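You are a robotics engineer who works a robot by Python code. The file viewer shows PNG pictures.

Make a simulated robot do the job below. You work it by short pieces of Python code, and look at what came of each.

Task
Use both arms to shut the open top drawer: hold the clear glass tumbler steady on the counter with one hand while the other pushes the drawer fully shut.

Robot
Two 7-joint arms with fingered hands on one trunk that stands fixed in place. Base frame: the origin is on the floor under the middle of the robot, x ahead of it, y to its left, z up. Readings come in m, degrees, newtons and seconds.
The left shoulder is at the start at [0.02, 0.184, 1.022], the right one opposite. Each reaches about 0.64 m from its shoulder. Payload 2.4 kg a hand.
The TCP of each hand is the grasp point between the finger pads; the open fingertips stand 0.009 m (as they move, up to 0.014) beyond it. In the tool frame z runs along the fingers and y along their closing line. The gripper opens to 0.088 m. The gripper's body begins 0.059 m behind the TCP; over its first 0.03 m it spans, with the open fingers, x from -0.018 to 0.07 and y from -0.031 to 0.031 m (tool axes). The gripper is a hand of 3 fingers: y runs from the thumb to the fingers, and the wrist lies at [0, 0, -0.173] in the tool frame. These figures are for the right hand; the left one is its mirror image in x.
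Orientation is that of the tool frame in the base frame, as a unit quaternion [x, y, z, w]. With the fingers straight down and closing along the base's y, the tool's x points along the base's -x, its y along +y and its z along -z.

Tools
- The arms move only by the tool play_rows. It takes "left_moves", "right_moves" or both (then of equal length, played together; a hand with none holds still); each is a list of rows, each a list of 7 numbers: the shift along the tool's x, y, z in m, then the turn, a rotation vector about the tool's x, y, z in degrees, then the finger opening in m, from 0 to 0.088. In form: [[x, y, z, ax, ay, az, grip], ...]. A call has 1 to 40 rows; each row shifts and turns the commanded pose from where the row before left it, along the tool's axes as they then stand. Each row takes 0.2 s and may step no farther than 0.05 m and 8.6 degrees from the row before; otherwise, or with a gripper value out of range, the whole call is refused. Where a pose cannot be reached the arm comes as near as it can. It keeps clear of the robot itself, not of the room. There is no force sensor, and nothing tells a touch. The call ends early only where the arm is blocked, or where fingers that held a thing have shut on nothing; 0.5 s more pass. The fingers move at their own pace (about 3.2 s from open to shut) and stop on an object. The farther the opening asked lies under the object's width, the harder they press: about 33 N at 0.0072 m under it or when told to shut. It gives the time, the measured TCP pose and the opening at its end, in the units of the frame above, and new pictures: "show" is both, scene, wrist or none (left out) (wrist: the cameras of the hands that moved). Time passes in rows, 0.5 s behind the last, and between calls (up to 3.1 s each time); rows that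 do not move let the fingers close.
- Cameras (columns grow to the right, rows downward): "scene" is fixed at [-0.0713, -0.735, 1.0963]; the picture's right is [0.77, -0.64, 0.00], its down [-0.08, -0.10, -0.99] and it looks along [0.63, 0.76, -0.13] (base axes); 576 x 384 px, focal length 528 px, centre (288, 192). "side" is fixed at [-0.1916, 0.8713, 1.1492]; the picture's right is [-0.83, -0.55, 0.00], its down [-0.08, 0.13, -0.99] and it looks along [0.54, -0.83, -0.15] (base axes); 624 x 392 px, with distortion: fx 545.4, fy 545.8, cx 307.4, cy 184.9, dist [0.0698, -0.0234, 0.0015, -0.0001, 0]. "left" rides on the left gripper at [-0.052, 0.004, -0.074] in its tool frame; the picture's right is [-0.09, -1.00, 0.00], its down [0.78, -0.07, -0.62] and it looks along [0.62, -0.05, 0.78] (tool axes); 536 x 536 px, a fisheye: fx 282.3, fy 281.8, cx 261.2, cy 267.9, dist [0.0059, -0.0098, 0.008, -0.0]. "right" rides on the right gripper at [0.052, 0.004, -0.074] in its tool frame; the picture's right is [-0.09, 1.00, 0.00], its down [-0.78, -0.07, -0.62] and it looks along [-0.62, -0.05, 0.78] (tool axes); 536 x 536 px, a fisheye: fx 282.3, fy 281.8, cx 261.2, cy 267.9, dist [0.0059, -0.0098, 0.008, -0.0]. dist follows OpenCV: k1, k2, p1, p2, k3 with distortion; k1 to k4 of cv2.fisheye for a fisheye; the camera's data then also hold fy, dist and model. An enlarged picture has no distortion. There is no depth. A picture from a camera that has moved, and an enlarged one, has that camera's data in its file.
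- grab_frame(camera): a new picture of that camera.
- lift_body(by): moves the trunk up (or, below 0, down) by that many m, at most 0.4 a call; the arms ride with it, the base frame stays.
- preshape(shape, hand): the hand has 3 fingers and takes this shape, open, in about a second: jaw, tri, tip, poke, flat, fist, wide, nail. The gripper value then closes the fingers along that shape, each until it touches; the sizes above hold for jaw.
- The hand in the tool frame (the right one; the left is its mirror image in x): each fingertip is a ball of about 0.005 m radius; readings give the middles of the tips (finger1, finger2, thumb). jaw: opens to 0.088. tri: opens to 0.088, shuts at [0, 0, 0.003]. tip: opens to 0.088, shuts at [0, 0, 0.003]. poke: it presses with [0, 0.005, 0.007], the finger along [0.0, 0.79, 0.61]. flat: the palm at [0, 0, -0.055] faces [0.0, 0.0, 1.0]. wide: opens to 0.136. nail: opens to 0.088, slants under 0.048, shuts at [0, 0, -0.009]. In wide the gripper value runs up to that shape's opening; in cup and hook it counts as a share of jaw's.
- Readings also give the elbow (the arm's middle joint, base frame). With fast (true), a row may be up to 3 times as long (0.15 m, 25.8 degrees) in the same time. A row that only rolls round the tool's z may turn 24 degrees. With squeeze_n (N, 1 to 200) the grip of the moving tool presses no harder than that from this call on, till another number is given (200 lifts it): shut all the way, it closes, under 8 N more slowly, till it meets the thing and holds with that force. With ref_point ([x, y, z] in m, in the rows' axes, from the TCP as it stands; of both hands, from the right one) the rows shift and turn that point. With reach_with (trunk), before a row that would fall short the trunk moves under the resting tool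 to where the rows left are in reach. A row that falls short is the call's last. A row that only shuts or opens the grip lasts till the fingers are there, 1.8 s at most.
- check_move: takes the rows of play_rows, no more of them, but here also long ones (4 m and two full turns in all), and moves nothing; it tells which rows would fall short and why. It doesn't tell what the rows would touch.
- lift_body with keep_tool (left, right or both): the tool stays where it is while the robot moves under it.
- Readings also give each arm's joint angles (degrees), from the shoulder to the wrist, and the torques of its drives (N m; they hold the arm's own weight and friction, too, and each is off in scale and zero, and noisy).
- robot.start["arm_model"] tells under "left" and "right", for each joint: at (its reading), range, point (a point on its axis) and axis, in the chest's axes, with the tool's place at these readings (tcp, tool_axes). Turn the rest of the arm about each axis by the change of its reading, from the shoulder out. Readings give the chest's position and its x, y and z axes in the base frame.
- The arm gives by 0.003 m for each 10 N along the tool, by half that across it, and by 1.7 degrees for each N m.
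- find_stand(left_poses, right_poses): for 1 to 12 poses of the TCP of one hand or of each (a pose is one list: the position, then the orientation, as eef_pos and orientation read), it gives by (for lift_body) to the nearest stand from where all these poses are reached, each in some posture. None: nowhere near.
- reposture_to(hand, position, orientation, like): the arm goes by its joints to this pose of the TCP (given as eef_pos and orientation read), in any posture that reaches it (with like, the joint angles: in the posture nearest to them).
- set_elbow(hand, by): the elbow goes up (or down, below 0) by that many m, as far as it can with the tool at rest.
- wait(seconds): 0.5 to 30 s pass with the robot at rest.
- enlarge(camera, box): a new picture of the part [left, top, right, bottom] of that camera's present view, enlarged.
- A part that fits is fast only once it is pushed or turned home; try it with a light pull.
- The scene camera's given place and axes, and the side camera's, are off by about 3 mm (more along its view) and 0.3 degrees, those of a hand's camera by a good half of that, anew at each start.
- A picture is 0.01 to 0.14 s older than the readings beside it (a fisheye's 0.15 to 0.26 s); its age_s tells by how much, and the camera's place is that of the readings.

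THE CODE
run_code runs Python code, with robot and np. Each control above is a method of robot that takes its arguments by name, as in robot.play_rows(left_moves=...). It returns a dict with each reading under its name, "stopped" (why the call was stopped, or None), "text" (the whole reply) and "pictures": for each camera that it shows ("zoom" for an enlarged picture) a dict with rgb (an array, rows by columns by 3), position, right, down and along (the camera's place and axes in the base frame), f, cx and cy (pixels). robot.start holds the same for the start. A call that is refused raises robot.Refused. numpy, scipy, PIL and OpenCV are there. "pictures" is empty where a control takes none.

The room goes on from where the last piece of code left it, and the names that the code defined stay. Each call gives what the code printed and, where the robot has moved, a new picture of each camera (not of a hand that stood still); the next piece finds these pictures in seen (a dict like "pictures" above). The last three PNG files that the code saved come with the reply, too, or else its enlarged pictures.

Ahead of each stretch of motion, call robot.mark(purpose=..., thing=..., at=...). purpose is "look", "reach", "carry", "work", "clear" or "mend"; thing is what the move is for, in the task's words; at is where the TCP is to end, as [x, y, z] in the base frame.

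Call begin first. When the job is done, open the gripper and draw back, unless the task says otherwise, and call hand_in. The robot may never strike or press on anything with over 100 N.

Request:
begin()

```text
The code runs in /workdir/runs/start0.
t: 0.0
left_eef_pos: [0.3222, 0.0509, 1.0996]
left_orientation: [0.0, 1.0, 0.001, 0.0]
left_finger_gap: 0.0881
left_shape: jaw
left_fingertips: [[-0.0075, 0.0489, 0.0025], [0.0079, 0.0486, 0.0033], [0.0001, -0.0502, 0.003]]
left_joint angles: [136.6, 12.2, 77.6, 65.9, 132.6, 107.0, -34.7]
left_joint torques: [5.86, 1.25, 1.87, -1.22, -0.09, -0.04, -0.01]
left_elbow: [0.1881, 0.2094, 1.1938]
right_eef_pos: [0.317, -0.2501, 1.1451]
right_orientation: [0.0, 1.0, -0.001, 0.0]
right_finger_gap: 0.0877
right_shape: jaw
right_fingertips: [[0.0078, 0.0489, 0.0043], [-0.0083, 0.0491, 0.0042], [0.0004, -0.0499, 0.0028]]
right_joint angles: [163.6, 14.4, 7.8, 59.9, -16.5, -104.7, -90.7]
right_joint torques: [4.55, -1.77, 1.04, -2.84, -0.02, -0.06, 0.07]
right_elbow: [0.1082, -0.2408, 1.2363]
trunk travel left (down, up): [-0.235, 0.595]
chest position: [0.0001, -0.0001, 1.0211]
chest axes: [[1.0, -0.0002, -0.0002], [0.0002, 1.0, 0.0], [0.0002, 0.0, 1.0]]
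at 0 s; pictures: scene, right, left, side
```

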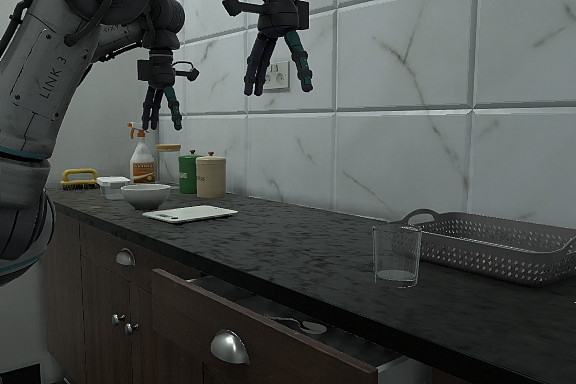

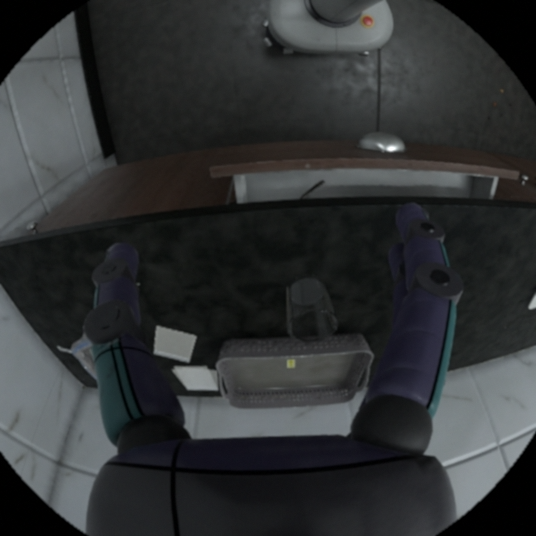

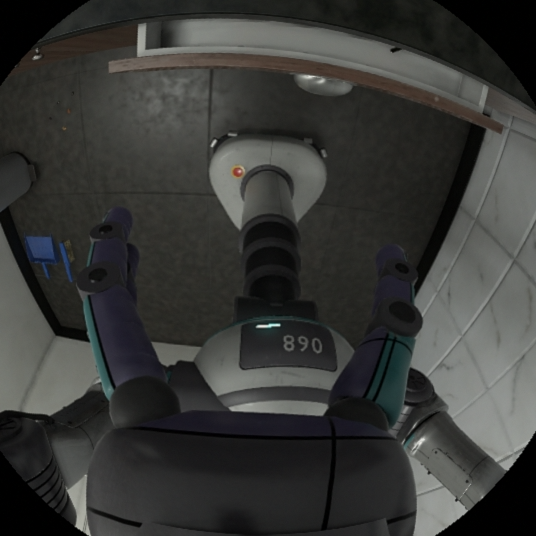

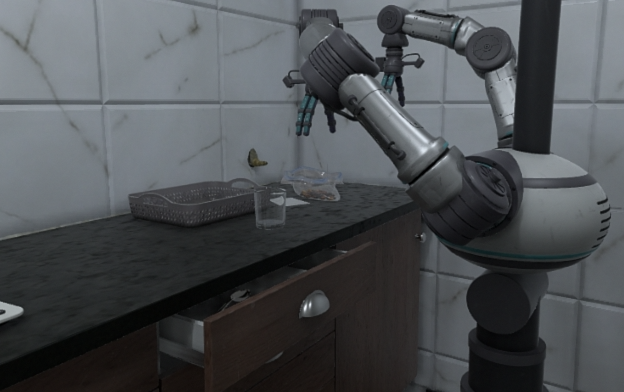

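```python
import json
print(robot.start.keys())
print(robot.start["arm_model"])
for k,p in robot.start["pictures"].items():
    print(k,{a:(b if a!='rgb' else b.shape) for a,b in p.items()})
from PIL import Image
z1=robot.enlarge(camera="scene",box=[340,200,460,300])
z2=robot.enlarge(camera="side",box=[220,165,330,245])
z3=robot.enlarge(camera="right",box=[255,250,375,370])
for z in (z1,z2,z3):
    print({a:(b if a!='rgb' else b.shape) for a,b in z['pictures']['zoom'].items()})
```

```text
dict_keys(['stopped', 'text', 't', 'left_eef_pos', 'left_orientation', 'left_finger_gap', 'left_shape', 'left_fingertips', 'left_joint angles', 'left_joint torques', 'left_elbow', 'right_eef_pos', 'right_orientation', 'right_finger_gap', 'right_shape', 'right_fingertips', 'right_joint angles', 'right_joint torques', 'right_elbow', 'trunk travel left (down, up)', 'chest position', 'chest axes', 'pictures', 'arm_model'])
{'left': {'at': [136.64, 12.15, 77.6, 65.94, 132.6, 106.96, -34.72], 'range': [[-66.0, 170.0], [-23.0, 147.0], [-147.0, 147.0], [2.0, 144.0], [-164.0, 164.0], [-115.0, 115.0], [-172.0, 172.0]], 'point': [[0.0198, 0.1232, 0.0002], [0.0198, 0.1844, 0.0002], [0.0679, 0.1995, 0.0512], [0.1881, 0.2097, 0.1703], [0.2394, 0.1694, 0.2079], [0.3213, 0.0514, 0.2517], [0.3213, 0.0514, 0.1967]], 'axis': [[0.0, -1.0, 0.0], [-0.7272, 0.0, 0.6864], [-0.6711, -0.2106, -0.7109], [0.6792, 0.2098, -0.7033], [-0.545, 0.786, -0.2918], [0.8216, 0.5701, 0.0011], [-0.001, -0.0006, 1.0]], 'slides': [False, False, False, False, False, False, False], 'tcp': [0.3214, 0.0515, 0.0787], 'tool_axes': [[-1.0, -0.0006, -0.001], [-0.0006, 1.0, 0.0006], [0.001, 0.0006, -1.0]]}, 'right': {'at': [163.62, 14.4, 7.78, 59.86, -16.49, -104.65, -90.66], 'range': [[-66.0, 170.0], [-23.0, 147.0], [-147.0, 147.0],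 [2.0, 144.0], [-164.0, 164.0], [-115.0, 115.0], [-172.0, 172.0]], 'point': [[0.0198, -0.1231, 0.0002], [0.0198, -0.1843, 0.0002], [0.0393, -0.2021, 0.0669], [0.1102, -0.2403, 0.2161], [0.1721, -0.2485, 0.2583], [0.3173, -0.2502, 0.2963], [0.3173, -0.2502, 0.2413]], 'axis': [[0.0, -1.0, 0.0], [0.9595, 0.0, -0.2817], [0.2729, -0.2486, 0.9294], [-0.0605, 0.9597, 0.2745], [0.9674, -0.0114, 0.2531], [-0.0118, -0.9999, 0.0001], [0.0002, -0.0001, -1.0]], 'slides': [False, False, False, False, False, False, False], 'tcp': [0.3174, -0.2502, 0.1232], 'tool_axes': [[-1.0, 0.0003, -0.0002], [0.0003, 1.0, -0.0001], [0.0002, -0.0001, -1.0]]}}
scene {'position': array([-0.0713, -0.735 ,  1.0963]), 'right': array([ 0.7686, -0.6397,  0.    ]), 'down': array([-0.0804, -0.0966, -0.9921]), 'along': array([ 0.6347,  0.7625, -0.1257]), 'f': 527.5, 'cx': 288.0, 'cy': 192.0, 'age_s': 0.118, 'rgb': (384, 576, 3)}
right {'position': array([ 0.2647, -0.2456,  1.2191]), 'right': array([0.0846, 0.9965, 0.0011]), 'down': array([ 0.7807, -0.067 ,  0.6214]), 'along': array([ 0.6192, -0.0517, -0.7836]), 'f': 282.3, 'cx': 261.2, 'cy': 267.9, 'fy': 281.8, 'dist': array([ 0.0059, -0.0098,  0.008 , -0.    ]), 'model': 'fisheye', 'age_s': 0.229, 'rgb': (536, 536, 3)}
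left {'position': array([0.374 , 0.0563, 1.1745]), 'right': array([ 8.500e-02, -9.964e-01, -9.000e-04]), 'down': array([-0.7813, -0.0672,  0.6205]), 'along': array([-0.6184, -0.052 , -0.7842]), 'f': 282.3, 'cx': 261.2, 'cy': 267.9, 'fy': 281.8, 'dist': array([ 0.0059, -0.0098,  0.008 , -0.    ]), 'model': 'fisheye', 'age_s': 0.211, 'rgb': (536, 536, 3)}
side {'position': array([-0.1916,  0.8713,  1.1492]), 'right': array([-0.835 , -0.5503,  0.    ]), 'down': array([-0.0828,  0.1256, -0.9886]), 'along': array([ 0.544 , -0.8255, -0.1504]), 'f': 545.4, 'cx': 307.4, 'cy': 184.9, 'fy': 545.8, 'dist': array([ 0.0698, -0.0234,  0.0015, -0.0001,  0.    ]), 'model': 'radial', 'age_s': 0.116, 'rgb': (392, 624, 3)}
{'position': array([-0.0713, -0.735 ,  1.0963]), 'right': array([ 0.7686, -0.6397,  0.    ]), 'down': array([-0.0804, -0.0966, -0.9921]), 'along': array([ 0.6347,  0.7625, -0.1257]), 'f': 2025.7, 'cx': -142.1, 'cy': -30.7, 'age_s': 0.118, 'rgb': (384, 576, 3)}
{'position': array([-0.1916,  0.8713,  1.1492]), 'right': array([-0.835 , -0.5503,  0.    ]), 'down': array([-0.0828,  0.1256, -0.9886]), 'along': array([ 0.544 , -0.8255, -0.1504]), 'f': 2652.2, 'cx': 469.1, 'cy': 96.6, 'age_s': 0.116, 'rgb': (388, 624, 3)}
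{'position': array([ 0.2647, -0.2456,  1.2191]), 'right': array([0.0846, 0.9965, 0.0011]), 'down': array([ 0.7807, -0.067 ,  0.6214]), 'along': array([ 0.6192, -0.0517, -0.7836]), 'f': 1140.1, 'cx': 25.9, 'cy': 77.1, 'age_s': 0.229, 'rgb': (536, 536, 3)}
at 0 s; pictures: 002_zoom.png, 003_zoom.png, 004_zoom.png
```

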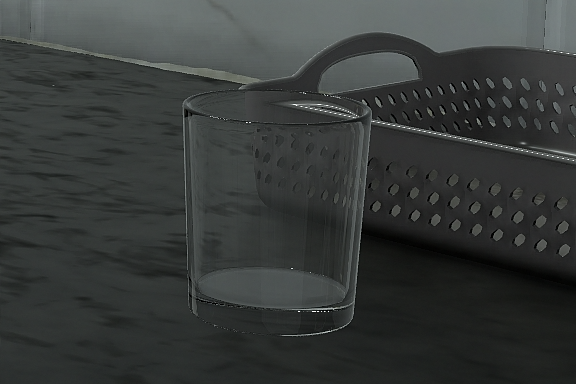

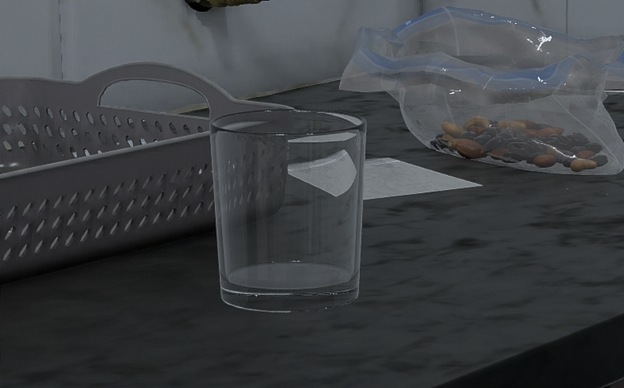

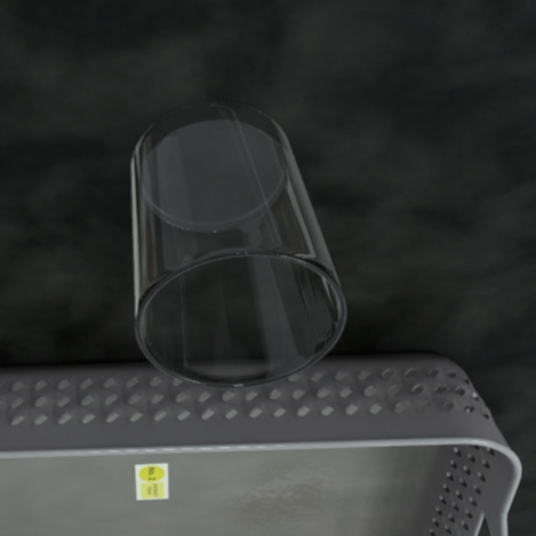

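```python
import cv2
from scipy.spatial.transform import Rotation as Rot
from scipy.optimize import least_squares
def K_of(p): return np.array([[p['f'],0,p['cx']],[0,p.get('fy',p['f']),p['cy']],[0,0,1.]])
def ray(p,u,v):
    m=p.get('model')
    pt=np.array([[[u,v]]],float)
    if m=='fisheye': x,y=cv2.fisheye.undistortPoints(pt,K_of(p),np.array(p['dist'],float))[0,0]
    elif m=='radial': x,y=cv2.undistortPoints(pt,K_of(p),np.array(p['dist'],float))[0,0]
    else: x,y=(u-p['cx'])/p['f'],(v-p['cy'])/p.get('fy',p['f'])
    d=x*np.array(p['right'])+y*np.array(p['down'])+np.array(p['along'])
    return np.array(p['position'],float),d/np.linalg.norm(d)
def proj(p,P):
    P=np.atleast_2d(P).astype(float)
    Rm=np.array([p['right'],p['down'],p['along']])
    C=(P-p['position'])@Rm.T
    m=p.get('model')
    if m=='fisheye':
        r=np.hypot(C[:,0],C[:,1]);th=np.arctan2(r,C[:,2]);k=p['dist']
        td=th*(1+k[0]*th**2+k[1]*th**4+k[2]*th**6+k[3]*th**8)
        return np.c_[p['f']*td*C[:,0]/r+p['cx'],p['fy']*td*C[:,1]/r+p['cy']]
    if m=='radial':
        return cv2.projectPoints(C,np.zeros(3),np.zeros(3),K_of(p),np.array(p['dist'],float))[0][:,0]
    return np.c_[p['f']*C[:,0]/C[:,2]+p['cx'],p.get('fy',p['f'])*C[:,1]/C[:,2]+p['cy']]
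def tri(*obs):
    A=np.zeros((3,3));b=np.zeros(3);rs=[]
    for p,u,v in obs:
        o,d=ray(p,u,v);M=np.eye(3)-np.outer(d,d);A+=M;b+=M@o;rs.append((o,M))
    X=np.linalg.solve(A,b)
    return X.round(4),[round(float(np.linalg.norm(M@(X-o))),4) for o,M in rs]
def hit(p,u,v,ax,val):
    o,d=ray(p,u,v);return (o+d*(val-o[ax])/d[ax]).round(4)
Z1,Z2,Z3=[z['pictures']['zoom'] for z in (z1,z2,z3)]
print('rim',tri((Z1,277,106),(Z2,288.5,122),(Z3,240.5,319)))
print('bottom',tri((Z1,272,314),(Z2,289.5,296)))
print('inner bottom',tri((Z1,271,288),(Z2,289.5,277),(Z3,213,175)))
rim=tri((Z1,277,106),(Z2,288.5,122),(Z3,240.5,319))[0]
for Z,w,wb in ((Z1,189,165),(Z2,157,138),(Z3,213,0)):
    d=(rim-Z['position'])@Z['along'];print(w*d/Z['f'],wb*d/Z['f'])
y1=robot.enlarge(camera="scene",box=[130,230,450,384])
y2=robot.enlarge(camera="side",box=[140,215,430,392])
y3=robot.enlarge(camera="right",box=[190,60,536,300])
Y1,Y2,Y3=[z['pictures']['zoom'] for z in (y1,y2,y3)]
```

```text
rim (array([ 0.6179, -0.1912,  0.9309]), [0.0031, 0.0025, 0.0009])
bottom (array([ 0.6179, -0.1911,  0.8393]), [0.0036, 0.0036])
inner bottom (array([ 0.6178, -0.1911,  0.8502]), [0.0032, 0.0027, 0.001])
0.08144004308634052 0.07109845031347188
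0.07993219553201118 0.07025887250584421
0.08252511905973163 0.0
at 0 s; pictures: 005_zoom.png, 006_zoom.png, 007_zoom.png
```

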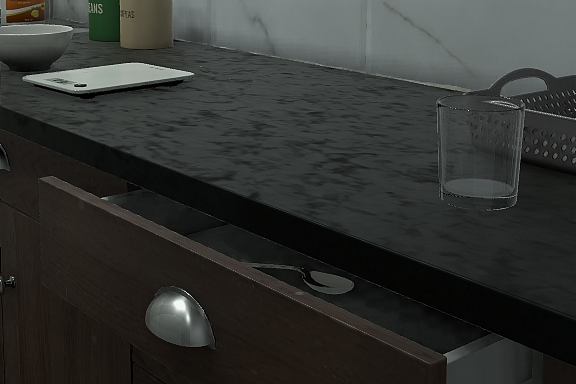

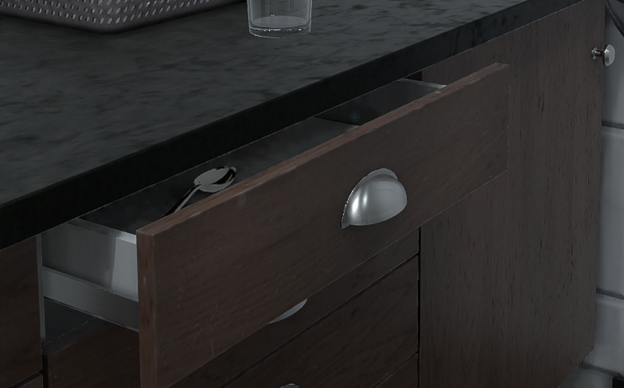

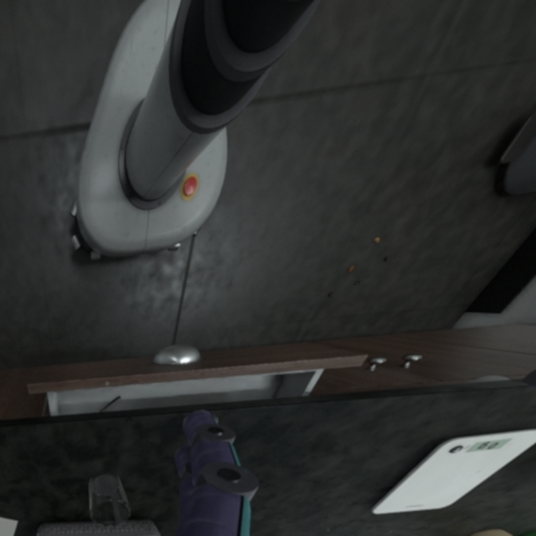

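```python
S=robot.start['pictures']
print('TL outer',tri((Y1,39,179),(Y2,153,234)))
print('TL inner',tri((Y1,53,177),(Y2,137,230)))
print('TR outer',tri((Y1,432,363),(Y2,510,65)))
print('TR inner',tri((Y1,446,357),(Y2,497,63)))
print('handle top',tri((Y1,172,287),(Y2,381,169)))
xf=tri((Y1,39,179),(Y2,153,234))[0][0]
print('BL',hit(Y1,42,282,0,xf),'BR',hit(Y2,507,170,0,xf))
print('handle ends',hit(Y1,214,348,0,xf),hit(Y2,342,227,0,xf))
for uv in [(0,105),(300,215),(575,325)]: print('counter edge',hit(Y1,*uv,2,0.839))
for uv in [(0,205),(300,85),(520,0)]: print('counter edge s',hit(Y2,*uv,2,0.839))
a=robot.enlarge(camera="side",box=[140,270,280,392])
b=robot.enlarge(camera="side",box=[310,200,440,310])
c=robot.enlarge(camera="left",box=[90,0,400,130])
A_,B_,C_=[z['pictures']['zoom'] for z in (a,b,c)]
def bright(p,name,g=0.55,scale=1):
    im=(255*(p['rgb']/255.)**g).astype(np.uint8)
    if scale!=1: im=cv2.resize(im,None,fx=scale,fy=scale,interpolation=cv2.INTER_CUBIC)
    Image.fromarray(im).save(name)
bright(A_,'a.png');bright(B_,'b.png');bright(C_,'c.png')
```

```text
TL outer (array([0.3925, 0.261 , 0.8013]), [0.0026, 0.0026])
TL inner (array([0.4095, 0.2604, 0.8006]), [0.0024, 0.0024])
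TR outer (array([ 0.3929, -0.3333,  0.8014]), [0.0017, 0.0017])
TR inner (array([ 0.4088, -0.3322,  0.8011]), [0.0025, 0.0025])
handle top (array([ 0.38  , -0.0351,  0.7664]), [0.0024, 0.0024])
BL [0.3925 0.2651 0.6743] BR [ 0.3925 -0.3281  0.6781]
handle ends [ 0.3925 -0.0804  0.7185] [0.3925 0.0145 0.7252]
counter edge [0.4542 0.5131 0.839 ]
counter edge [ 0.4532 -0.1262  0.839 ]
counter edge [ 0.4405 -0.4097  0.839 ]
counter edge s [0.4606 0.3448 0.839 ]
counter edge s [ 0.4692 -0.0261  0.839 ]
counter edge s [ 0.4722 -0.5207  0.839 ]
at 0 s; pictures: a.png, b.png, c.png
```

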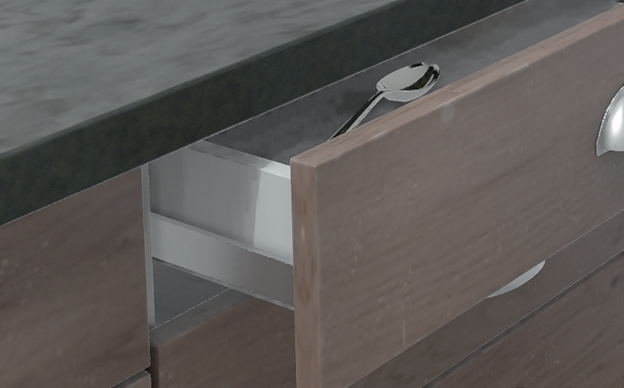

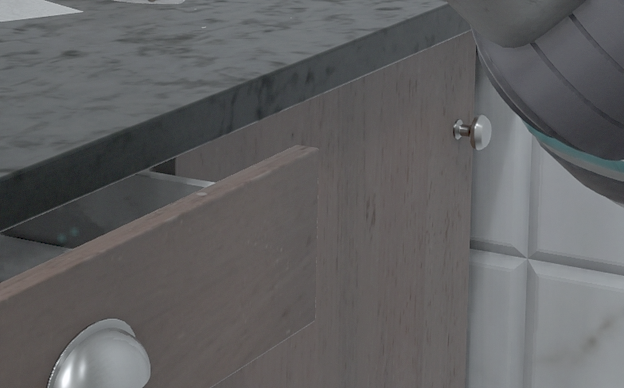

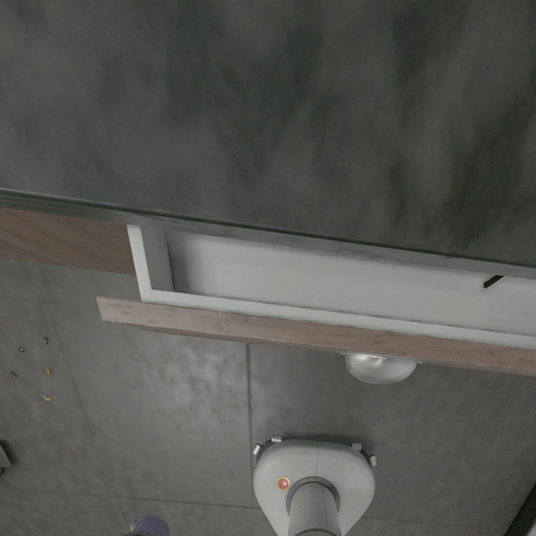

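```python
for y in (0.262,0.266): print('face',hit(A_,142,168,1,y),hit(A_,150,366,1,y),hit(A_,158,345,1,y))
for y in (-0.333,-0.337): print('face r',hit(B_,176,165,1,y),hit(Y2,420,228,1,y),hit(Y2,420,254,1,y),hit(Y2,419,353,1,y))
print('scene face',hit(Y1,127,185,1,0.265),hit(Y1,131,345,1,0.265))
print('spoon',tri((Y1,328,283),(A_,408,82)))
for uv in [(0,158),(200,76),(385,0)]: print('counter edge s',hit(A_,*uv,2,0.839),hit(A_,*uv,2,0.842))
for uv in [(0,190),(300,232),(535,266)]: print('counter edge left',hit(C_,*uv,2,0.839))
R0=S['right']
for uv in [(225,342),(365,338)]: print('basket foot',hit(R0,*uv,2,0.839))
for uv in [(0,368),(400,352)]: print('basket foot',hit(Z3,*uv,2,0.839))
for z in (0.90,0.91,0.92): print('basket rim',hit(Z3,250,443,2,z),hit(Z1,500,146,2,z),hit(Z2,100,157,2,z))
a=robot.enlarge(camera="scene",box=[230,290,370,384])
bright(a['pictures']['zoom'],'a.png')
bright(S['scene'],'b.png',scale=2);bright(S['side'],'c.png',scale=2)
```

```text
face [0.5201 0.262  0.7727] [0.5205 0.262  0.6586] [0.5134 0.262  0.6729]
face [0.5154 0.266  0.7752] [0.5159 0.266  0.6618] [0.5087 0.266  0.6761]
face r [ 0.5107 -0.333   0.7739] [ 0.5123 -0.333   0.5782] [ 0.512  -0.333   0.5443] [ 0.5123 -0.333   0.4127]
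face r [ 0.513  -0.337   0.7727] [ 0.5147 -0.337   0.5763] [ 0.5144 -0.337   0.5423] [ 0.5146 -0.337   0.4102]
scene face [0.5084 0.265  0.7696] [0.5093 0.265  0.5619]
spoon (array([ 0.5788, -0.0275,  0.7181]), [0.0031, 0.0031])
counter edge s [0.4569 0.3966 0.839 ] [0.4507 0.4012 0.842 ]
counter edge s [0.4617 0.2721 0.839 ] [0.4553 0.2778 0.842 ]
counter edge s [0.4675 0.1229 0.839 ] [0.4611 0.1302 0.842 ]
counter edge left [0.4535 0.2877 0.839 ]
counter edge left [0.4526 0.0684 0.839 ]
counter edge left [ 0.4512 -0.1228  0.839 ]
basket foot [ 0.7706 -0.3699  0.839 ]
basket foot [ 0.7941 -0.0471  0.839 ]
basket foot [ 0.7612 -0.3012  0.839 ]
basket foot [ 0.7659 -0.0901  0.839 ]
basket rim [ 0.7491 -0.1786  0.9   ] [ 0.7346 -0.2251  0.9   ] [ 0.7572 -0.2039  0.9   ]
basket rim [ 0.7339 -0.1807  0.91  ] [ 0.6935 -0.2511  0.91  ] [ 0.7191 -0.1608  0.91  ]
basket rim [ 0.7187 -0.1828  0.92  ] [ 0.6525 -0.2771  0.92  ] [ 0.681  -0.1176  0.92  ]
at 0 s; pictures: a.png, b.png, c.png
```

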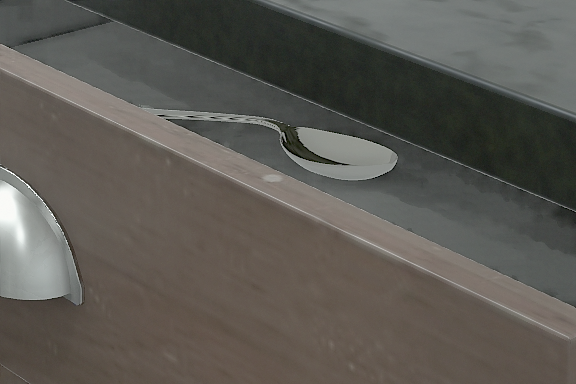

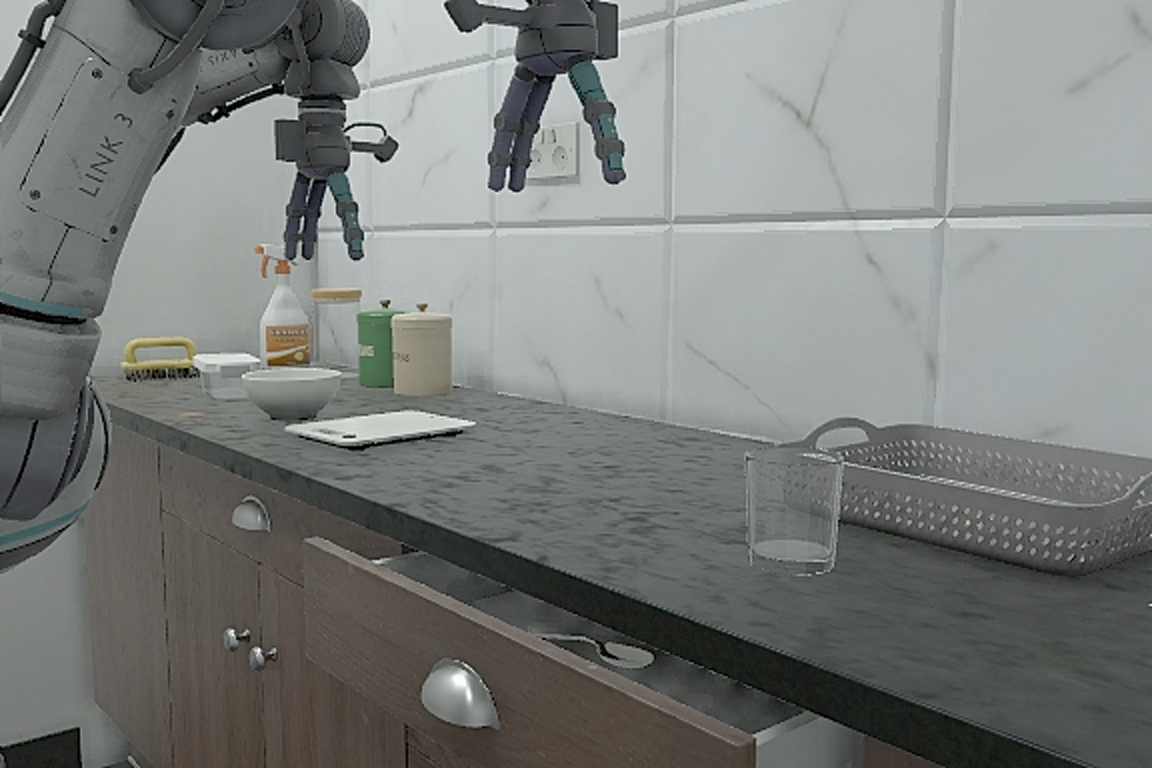

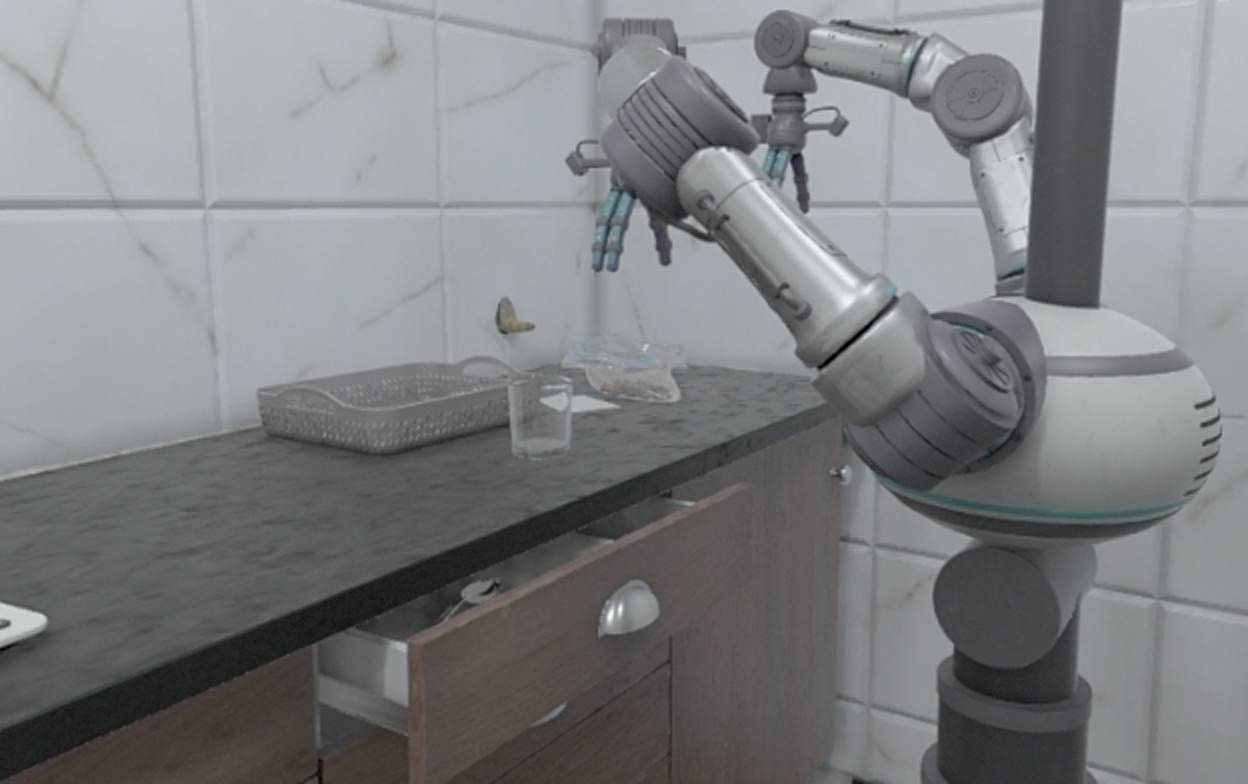

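```python
def Rp(p_deg,yaw=0,roll=0):
    p=np.radians(p_deg);z=np.array([np.cos(p),0,-np.sin(p)]);y=np.array([0,1.,0]);x=np.cross(y,z)
    return Rot.from_euler('z',yaw,degrees=True)*Rot.from_matrix(np.c_[x,y,z])*Rot.from_euler('z',roll,degrees=True)
def rows_of(poses,grips):
    out=[]
    for (p0,r0),(p1,r1),g in zip(poses[:-1],poses[1:],grips):
        out.append([*map(float,r0.inv().apply(p1-p0)),*map(float,(r0.inv()*r1).as_rotvec(degrees=True)),float(g)])
    return out
def ease(n,k=0.6):
    t=np.linspace(0,1,n+1);return (1-k)*t+k*(3*t**2-2*t**3)
def bez(P,s):
    P=[np.array(p,float) for p in P]
    while len(P)>1: P=[(1-s)*a+s*b for a,b in zip(P[:-1],P[1:])]
    return P[0]
def path(P,r0,r1,n,k=0.6,rend=1.0):
    rv=(r0.inv()*r1).as_rotvec()
    return [(bez(P,s),r0*Rot.from_rotvec(rv*min(1,s/rend))) for s in ease(n,k)]
def pose(r,h): return np.array(r[h+'_eef_pos']),Rot.from_quat(r[h+'_orientation'])
st=robot.start
G=np.array([0.618,-0.191,0.903])
RG=Rp(20);RL=Rp(12)
pr,rr=pose(st,'right');pl,rl=pose(st,'left')
preG=G-RG.apply([0,0,0.085])
preL=np.array([0.358,0.085,0.742])
n=16
PR=path([pr,[0.40,-0.20,0.99],preG],rr,RG,n)
PL=path([pl,[0.31,0.085,0.78],preL],rl,RL,n)
rR=rows_of(PR+[(G,RG)],[0.088]*(n+1));rL=rows_of(PL+[(np.array([0.508,0.085,0.742]),RL)],[0.0]*(n+1))
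print(robot.check_move(left_moves=rL,right_moves=rR)['text'])
a=robot.enlarge(camera="scene",box=[205,0,345,105])
H=a['pictures']['zoom'];bright(H,'a.png',scale=2)
```

```text
every row is in reach
left fingertips at the last pose, as now bent (base frame): [[0.512, 0.134, 0.75], [0.509, 0.134, 0.734], [0.511, 0.035, 0.742]]
right fingertips at the last pose, as now bent (base frame): [[0.62, -0.142, 0.894], [0.625, -0.142, 0.909], [0.622, -0.241, 0.901]]
at 0 s; pictures: scene, side, a.png
```

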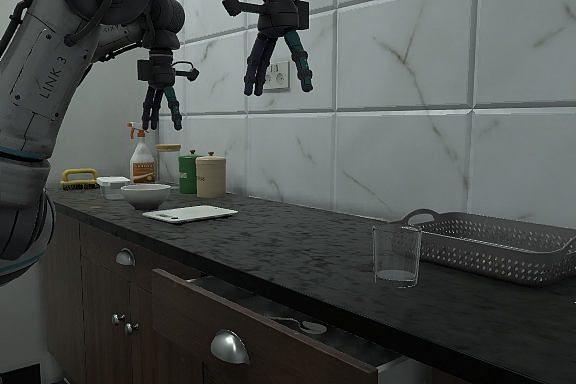

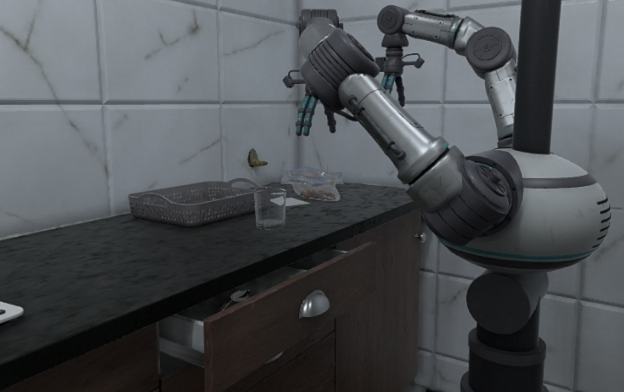

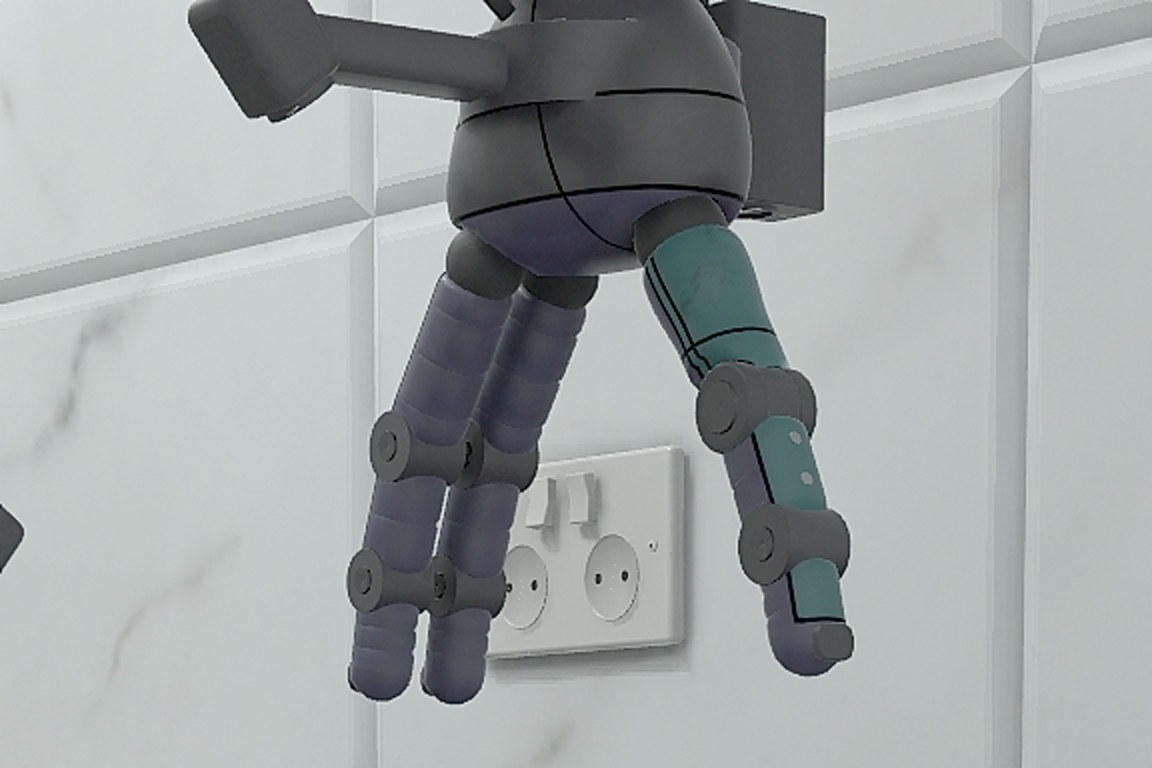

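```python
def tl(u,v,xt): return rr.inv().apply(hit(H,u/2,v/2,0,pr[0]-xt)-pr).round(4)
print('thumb',[tl(*uv,0) for uv in [(680,232),(756,406),(795,545),(806,640)]])
print('finger',[tl(*uv,0.008) for uv in [(485,262),(425,448),(398,582),(383,670)]])
pts=np.array([[x,y,z] for x in(-0.018,0.018) for y in(-0.079,0.079) for z in(-0.03,0.014)]+[[x,y,z] for x in(-0.045,0.075) for y in(-0.031,0.031) for z in(-0.059,-0.10)]+[[x,y,-0.173] for x in(-0.05,0.05) for y in(-0.05,0.05)])
for (p,r),(q,s),a,b in zip(PR[1:],PL[1:],rR,rL):
    W=p+r.apply(pts);V=q+s.apply(pts*[-1,1,1])
    low=V[V[:,2]<0.82]
    print(p.round(3),'minz',W[:,2].min().round(3),'reach',np.linalg.norm(p+r.apply([0,0,-.173])-[.02,-.184,1.022]).round(3),'|',q.round(3),low[:,0].max().round(3) if len(low) else None,(q+s.apply([0,0,-.173])).round(3),np.linalg.norm(a[:3]).round(3),np.linalg.norm(b[:3]).round(3),np.linalg.norm(b[3:6]).round(1))
```

```text
thumb [array([ 0.    , -0.0207, -0.0545]), array([ 0.    , -0.0384, -0.0268]), array([ 0.    , -0.0472, -0.0057]), array([ 0.    , -0.0498,  0.0083])]
finger [array([ 0.008,  0.018, -0.054]), array([ 0.008 ,  0.0345, -0.0268]), array([ 0.008 ,  0.0424, -0.0059]), array([0.008 , 0.0468, 0.0082])]
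[ 0.322 -0.247  1.135] minz 1.121 reach 0.416 | [0.321 0.053 1.08 ] None [0.314 0.053 1.252] 0.012 0.02 2.5
[ 0.33  -0.243  1.122] minz 1.106 reach 0.405 | [0.321 0.056 1.053] None [0.303 0.056 1.225] 0.016 0.027 3.4
[ 0.34  -0.238  1.106] minz 1.089 reach 0.392 | [0.32  0.059 1.021] None [0.289 0.059 1.191] 0.019 0.032 4.3
[ 0.351 -0.232  1.089] minz 1.071 reach 0.377 | [0.32  0.063 0.986] None [0.275 0.063 1.153] 0.022 0.035 4.9
[ 0.365 -0.226  1.07 ] minz 1.051 reach 0.362 | [0.32  0.067 0.95 ] None [0.259 0.066 1.112] 0.024 0.036 5.5
[ 0.38  -0.221  1.051] minz 1.031 reach 0.347 | [0.321 0.07  0.915] None [0.244 0.07  1.07 ] 0.025 0.036 5.9
[ 0.396 -0.215  1.032] minz 1.011 reach 0.334 | [0.323 0.073 0.881] None [0.229 0.073 1.027] 0.026 0.034 6.2
[ 0.414 -0.21   1.014] minz 0.992 reach 0.325 | [0.325 0.076 0.85 ] None [0.216 0.076 0.985] 0.026 0.031 6.3
[ 0.432 -0.206  0.998] minz 0.975 reach 0.319 | [0.328 0.079 0.823] 0.326 [0.205 0.079 0.945] 0.025 0.027 6.3
[ 0.451 -0.202  0.983] minz 0.96 reach 0.317 | [0.332 0.081 0.8  ] 0.355 [0.197 0.081 0.908] 0.024 0.023 6.2
[ 0.469 -0.199  0.969] minz 0.947 reach 0.319 | [0.337 0.083 0.782] 0.358 [0.191 0.083 0.875] 0.023 0.019 5.9
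[ 0.487 -0.196  0.958] minz 0.928 reach 0.324 | [0.342 0.084 0.767] 0.362 [0.188 0.084 0.846] 0.021 0.015 5.5
[ 0.503 -0.194  0.949] minz 0.912 reach 0.332 | [0.347 0.084 0.757] 0.366 [0.186 0.084 0.822] 0.019 0.012 4.9
[ 0.518 -0.193  0.941] minz 0.899 reach 0.341 | [0.351 0.085 0.749] 0.37 [0.186 0.085 0.803] 0.016 0.009 4.3
[ 0.529 -0.192  0.936] minz 0.889 reach 0.35 | [0.355 0.085 0.745] 0.373 [0.188 0.085 0.788] 0.013 0.006 3.4
[ 0.538 -0.191  0.932] minz 0.882 reach 0.357 | [0.358 0.085 0.742] 0.375 [0.189 0.085 0.778] 0.01 0.004 2.5
at 0 s; pictures: none, as the robot has not moved
```

```python
G=np.array([0.618,-0.191,0.905]);preG=G-RG.apply([0,0,0.085])
PR=path([pr,[0.40,-0.20,0.99],preG],rr,RG,n)
robot.mark(purpose="reach",thing="clear glass tumbler",at=G.tolist())
r=robot.preshape(shape="wide",hand="right")
print(r['right_finger_gap'],r['right_fingertips'])
rR=rows_of(PR,[0.135]*n);rL=rows_of(PL,[0.0]*n)
r=robot.play_rows(left_moves=rL,right_moves=rR)
print(r['text'])
```

```text
0.1356 [[0.0087, 0.0723, -0.0123], [-0.0084, 0.073, -0.0122], [-0.0001, -0.0728, -0.0136]]
t: 4.6
left_eef_pos: [0.3576, 0.0846, 0.744]
left_orientation: [0.0, 0.776, -0.003, 0.63]
left_finger_gap: 0.0
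left_shape: jaw
left_fingertips: [[-0.0081, 0.002, 0.0041], [0.008, 0.0023, 0.0041], [-0.0004, -0.0056, 0.0035]]
left_joint angles: [82.0, 3.2, 27.0, 108.4, -1.2, 103.6, 62.8]
left_joint torques: [6.53, 1.06, 1.24, 0.71, -0.2, 0.26, 0.01]
left_elbow: [0.2537, 0.1883, 0.9645]
right_eef_pos: [0.5385, -0.1907, 0.9333]
right_orientation: [-0.001, 0.82, 0.001, 0.573]
right_finger_gap: 0.1356
right_shape: wide
right_fingertips: [[0.008, 0.0729, -0.0128], [-0.0079, 0.0737, -0.013], [0.0001, -0.0724, -0.0139]]
right_joint angles: [128.2, -10.6, -12.7, 92.3, -9.5, 33.9, -66.4]
right_joint torques: [7.2, 0.09, -1.39, -3.06, 0.09, 0.09, 0.04]
right_elbow: [0.2247, -0.147, 1.1473]
left joints allow a turn about the tool's z of: [260.0, -190.0]
right joints allow a turn about the tool's z of: [360.0, -130.0]
trunk travel left (down, up): [-0.235, 0.595]
chest position: [0.0018, 0.0005, 1.0211]
chest axes: [[1.0, 0.0, -0.0002], [0.0, 1.0, 0.0], [0.0002, 0.0, 1.0]]
at 5 s; pictures: scene, right, left, side
```

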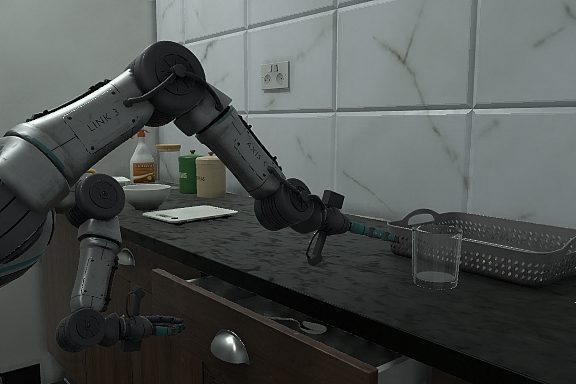

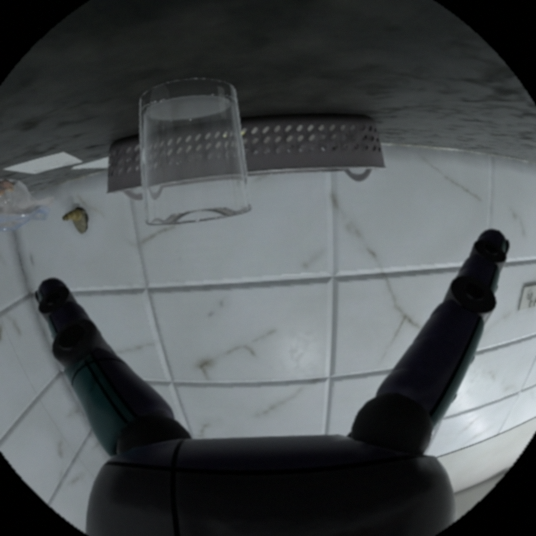

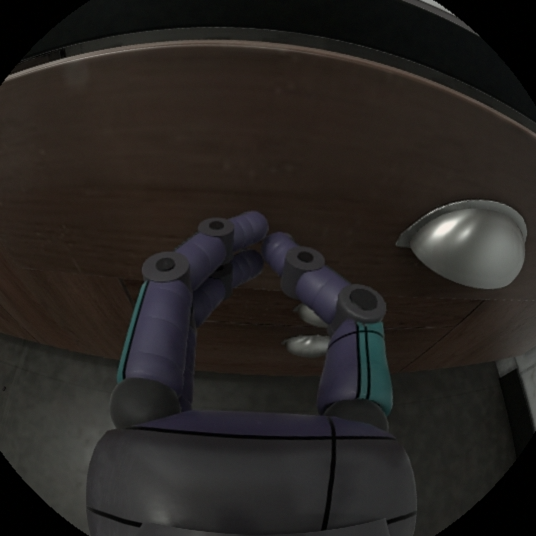

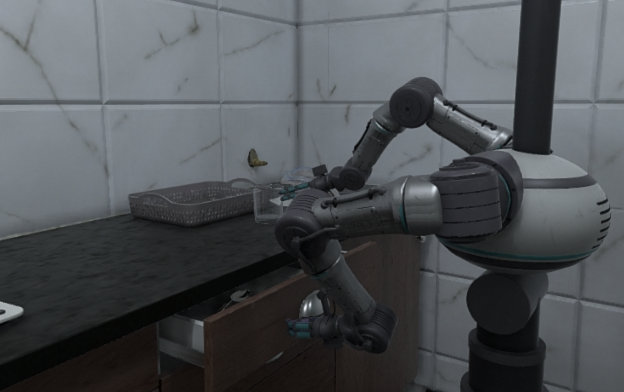

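```python
S1=dict(seen)
z1=robot.enlarge(camera="scene",box=[375,200,495,300])
z2=robot.enlarge(camera="side",box=[220,165,330,245])
z3=robot.enlarge(camera="right",box=[105,60,285,240])
N1,N2,N3=[z['pictures']['zoom'] for z in (z1,z2,z3)]
bright(N1,'a.png',0.7);bright(N2,'b.png',0.7);bright(N3,'c.png',0.7)
print(z1['text'])
```

```text
3.84 times; it has an f, cx and cy of its own
at 5 s; pictures: a.png, b.png, c.png
```

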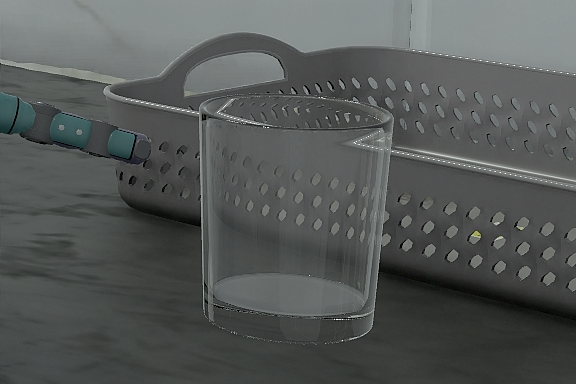

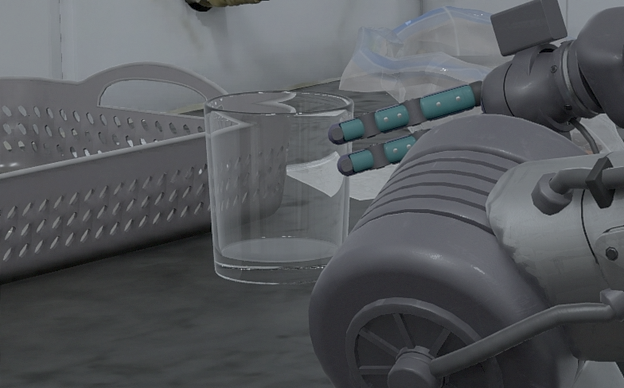

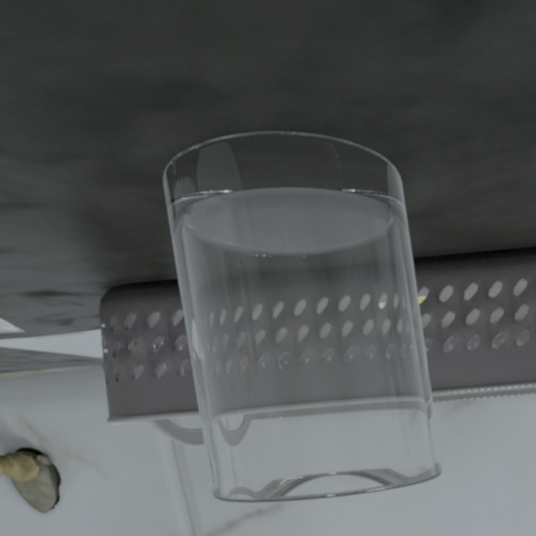

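```python
print('rim',tri((N1,297,113),(N2,279,103.5),(N3,327,482)))
print('rim2',tri((N1,297,113),(N2,279,103.5)))
print('inner bottom',tri((N1,289,294),(N2,280,251),(N3,289,222)))
# tangent rays in plan view
def plan_dist(p,u,v,c):
    o,d=ray(p,u,v);d2=d[:2]/np.linalg.norm(d[:2]);w=c-o[:2];return abs(d2[0]*w[1]-d2[1]*w[0])
obs=[(N1,199.5,109),(N1,394,117),(N2,204,104),(N2,354,104),(N3,213,492),(N3,441,470)]
s=least_squares(lambda x:[plan_dist(*o,x[:2])-x[2] for o in obs],[0.64,-0.24,0.04]);print(s.x,s.fun.round(4))
pr1,rr1=pose(r,'right')
for t in r['right_fingertips']:
    P=pr1+rr1.apply(t);print(P.round(4),proj(N1,P).round(1),proj(N2,P).round(1),proj(S1['right'],P).round(1))
G2=np.array([s.x[0],s.x[1],0.905])
for pit in (15,18,20):
  for back in (0,0.005,0.01):
    R2=Rp(pit,-5);T=G2-R2.apply([0,0,back])
    print(pit,back,np.linalg.norm(T+R2.apply([0,0,-.173])-[.02,-.184,1.022]).round(4),robot.check_move(right_moves=rows_of([(preG,RG),(T,R2)],[0.13]))['text'])
```

```text
rim (array([ 0.6597, -0.2415,  0.9303]), [0.0037, 0.0038, 0.0031])
rim2 (array([ 0.6606, -0.2388,  0.93  ]), [0.0031, 0.0031])
inner bottom (array([ 0.6594, -0.2409,  0.8493]), [0.0025, 0.0046, 0.0038])
[ 0.65955301 -0.24009008  0.0401579 ] [ 0.0012 -0.0018  0.0017 -0.0024  0.0033 -0.002 ]
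[ 0.5235 -0.1178  0.9302] [[-131.1  102.9]] [[356.  167.3]] [[480.1 246.1]]
[ 0.5288 -0.117   0.9452] [[-123.2   66.8]] [[345.6 134.9]] [[467.2 282.4]]
[ 0.5256 -0.2631  0.9379] [[142.6 138.9]] [[518.7 110.2]] [[ 65.8 292.7]]
15 0 0.4804 right hand would fall short: row 1 (row 1: the arm is stretched; short by 0.019 m and 1.0 degrees; no clear posture reaches the last pose from here; with reach_with the robot looks for a place from which the rows are in reach)
right fingertips at the last pose, as now bent (base frame): [[0.652, -0.166, 0.9], [0.656, -0.166, 0.916], [0.64, -0.311, 0.908]]
15 0.005 0.4754 right hand would fall short: row 1 (row 1: the arm is stretched; short by 0.015 m and 1.0 degrees; no clear posture reaches the last pose from here; with reach_with the robot looks for a place from which the rows are in reach)
right fingertips at the last pose, as now bent (base frame): [[0.647, -0.165, 0.901], [0.651, -0.166, 0.917], [0.635, -0.311, 0.909]]
15 0.01 0.4704 right hand would fall short: row 1 (row 1: the arm is stretched; short by 0.008 m and 0.0 degrees; no clear posture reaches the last pose from here; with reach_with the robot looks for a place from which the rows are in reach)
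right fingertips at the last pose, as now bent (base frame): [[0.642, -0.165, 0.903], [0.646, -0.165, 0.918], [0.631, -0.31, 0.91]]
18 0 0.4817 right hand would fall short: row 1 (row 1: the arm is stretched; short by 0.02 m and 1.0 degrees; no clear posture reaches the last pose from here; with reach_with the robot looks for a place from which the rows are in reach)
right fingertips at the last pose, as now bent (base frame): [[0.652, -0.166, 0.901], [0.656, -0.166, 0.916], [0.64, -0.311, 0.909]]
18 0.005 0.4768 right hand would fall short: row 1 (row 1: the arm is stretched; short by 0.015 m and 1.0 degrees; no clear posture reaches the last pose from here; with reach_with the robot looks for a place from which the rows are in reach)
right fingertips at the last pose, as now bent (base frame): [[0.647, -0.165, 0.902], [0.652, -0.166, 0.918], [0.636, -0.311, 0.91]]
18 0.01 0.4719 right hand would fall short: row 1 (row 1: the arm is stretched; short by 0.01 m and 0.0 degrees; no clear posture reaches the last pose from here; with reach_with the robot looks for a place from which the rows are in reach)
right fingertips at the last pose, as now bent (base frame): [[0.642, -0.165, 0.904], [0.647, -0.165, 0.919], [0.631, -0.311, 0.912]]
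20 0 0.4829 right hand would fall short: row 1 (row 1: the arm is stretched; short by 0.021 m and 1.0 degrees; no clear posture reaches the last pose from here; with reach_with the robot looks for a place from which the rows are in reach)
right fingertips at the last pose, as now bent (base frame): [[0.651, -0.166, 0.901], [0.657, -0.166, 0.916], [0.64, -0.311, 0.909]]
20 0.005 0.478 right hand would fall short: row 1 (row 1: the arm is stretched; short by 0.017 m and 1.0 degrees; no clear posture reaches the last pose from here; with reach_with the robot looks for a place from which the rows are in reach)
right fingertips at the last pose, as now bent (base frame): [[0.647, -0.165, 0.903], [0.652, -0.166, 0.918], [0.636, -0.311, 0.911]]
20 0.01 0.4732 right hand would fall short: row 1 (row 1: the arm is stretched; short by 0.011 m and 0.0 degrees; no clear posture reaches the last pose from here; with reach_with the robot looks for a place from which the rows are in reach)
right fingertips at the last pose, as now bent (base frame): [[0.642, -0.165, 0.905], [0.648, -0.166, 0.92], [0.631, -0.311, 0.912]]
at 5 s; pictures: scene, side
```

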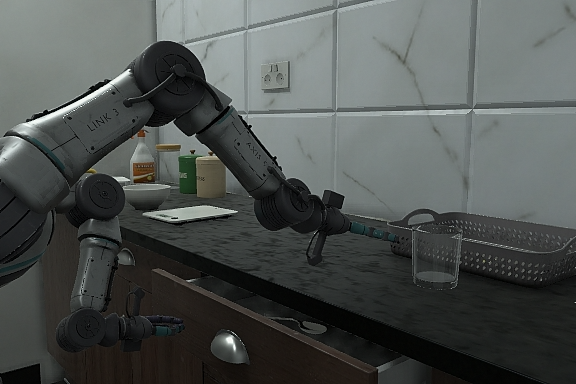

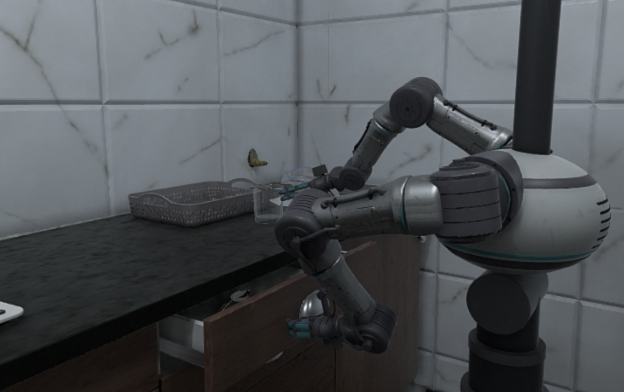

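```python
AM=robot.start['arm_model']
def fk(h,q):
    m=AM[h];pts=[np.array(p) for p in m['point']]+[np.array(m['tcp'])];ax=[np.array(a) for a in m['axis']];T=np.array(m['tool_axes']).T
    for i in range(7):
        Ri=Rot.from_rotvec(ax[i]/np.linalg.norm(ax[i])*np.radians(q[i]-m['at'][i]))
        for j in range(i+1,8): pts[j]=pts[i]+Ri.apply(pts[j]-pts[i])
        for j in range(i+1,7): ax[j]=Ri.apply(ax[j])
        T=Ri.as_matrix()@T
    return pts,T
q=list(r['right_joint angles']);print(fk('right',q)[0][7]+[0,0,1.0211])
for j4 in (2,10,15,20,25,30,35,40):
    q[3]=j4;p,_=fk('right',q);print(j4,np.linalg.norm(p[5]-p[1]).round(4))
GC=np.array([0.6565,-0.242,0.914])
LP=[[*preL,*RL.as_quat()],[0.505,0.085,0.742,*RL.as_quat()]]
for pit in (8,10,12):
  for back in (0.004,0.007,0.010,0.013):
    R2=Rp(pit,-5);T=GC-Rp(0,-5).apply([0,0,back])
    W=T+R2.apply([0,0,-.173])
    f=robot.find_stand(left_poses=[list(map(float,x)) for x in LP],right_poses=[[*map(float,T),*map(float,R2.as_quat())]])
    print(pit,back,np.linalg.norm(W[:2]-[.0198,-.1843]).round(4),W[2].round(3),f['text'])
```

```text
[ 0.53794259 -0.1907324   0.9342074 ]
2 0.4608
10 0.4628
15 0.4629
20 0.4621
25 0.4604
30 0.4579
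35 0.4545
40 0.4502
8 0.004 0.464 0.938 by: None
8 0.007 0.461 0.938 by: None
8 0.01 0.458 0.938 by: None
8 0.013 0.455 0.938 by: None
10 0.004 0.4649 0.944 by: None
10 0.007 0.4619 0.944 by: None
10 0.01 0.4589 0.944 by: None
10 0.013 0.4559 0.944 by: None
12 0.004 0.4661 0.95 by: None
12 0.007 0.4631 0.95 by: None
12 0.01 0.4601 0.95 by: None
12 0.013 0.4571 0.95 by: None
at 5 s; pictures: scene, side
```

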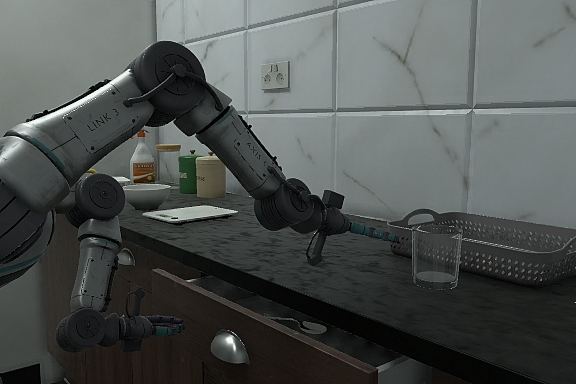

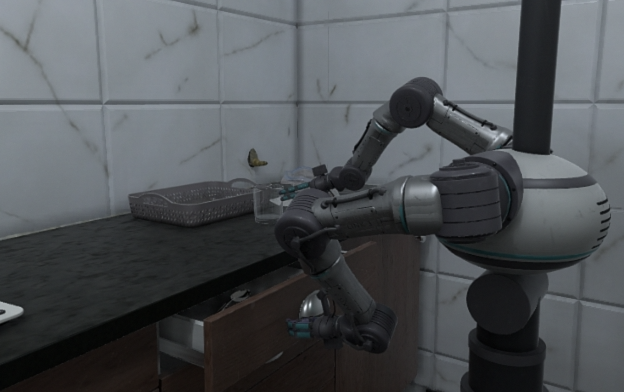

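```python
for back in (0.004,0.007,0.010,0.013,0.016,0.02,0.025,0.03,0.04):
    R2=Rp(10,-5);T=GC-Rp(0,-5).apply([0,0,back])
    f=robot.find_stand(right_poses=[[*map(float,T),*map(float,R2.as_quat())]])
    c=robot.check_move(right_moves=rows_of([(preG,RG),(T+[0,0,0.07],R2)],[0.13]))
    print(back,f['text'],'|',c['text'].split('\n')[0][:150])
print(robot.find_stand(left_poses=[list(map(float,x)) for x in LP])['text'])
print(robot.check_move(left_moves=rows_of([(preL,RL),(preL+[0,0,0.07],RL),(preL+[0.15,0,0.07],RL)],[0,0]))['text'])
```

```text
0.004 by: None | every row is in reach
0.007 by: None | every row is in reach
0.01 by: None | every row is in reach
0.013 by: None | every row is in reach
0.016 by: None | every row is in reach
0.02 by: None | every row is in reach
0.025 by: None | every row is in reach
0.03 by: -0.1 | every row is in reach
0.04 by: -0.1 | every row is in reach
by: -0.1
every row is in reach
left fingertips at the last pose, as now bent (base frame): [[0.513, 0.087, 0.82], [0.51, 0.087, 0.804], [0.511, 0.081, 0.812]]
at 5 s; pictures: scene, side
```

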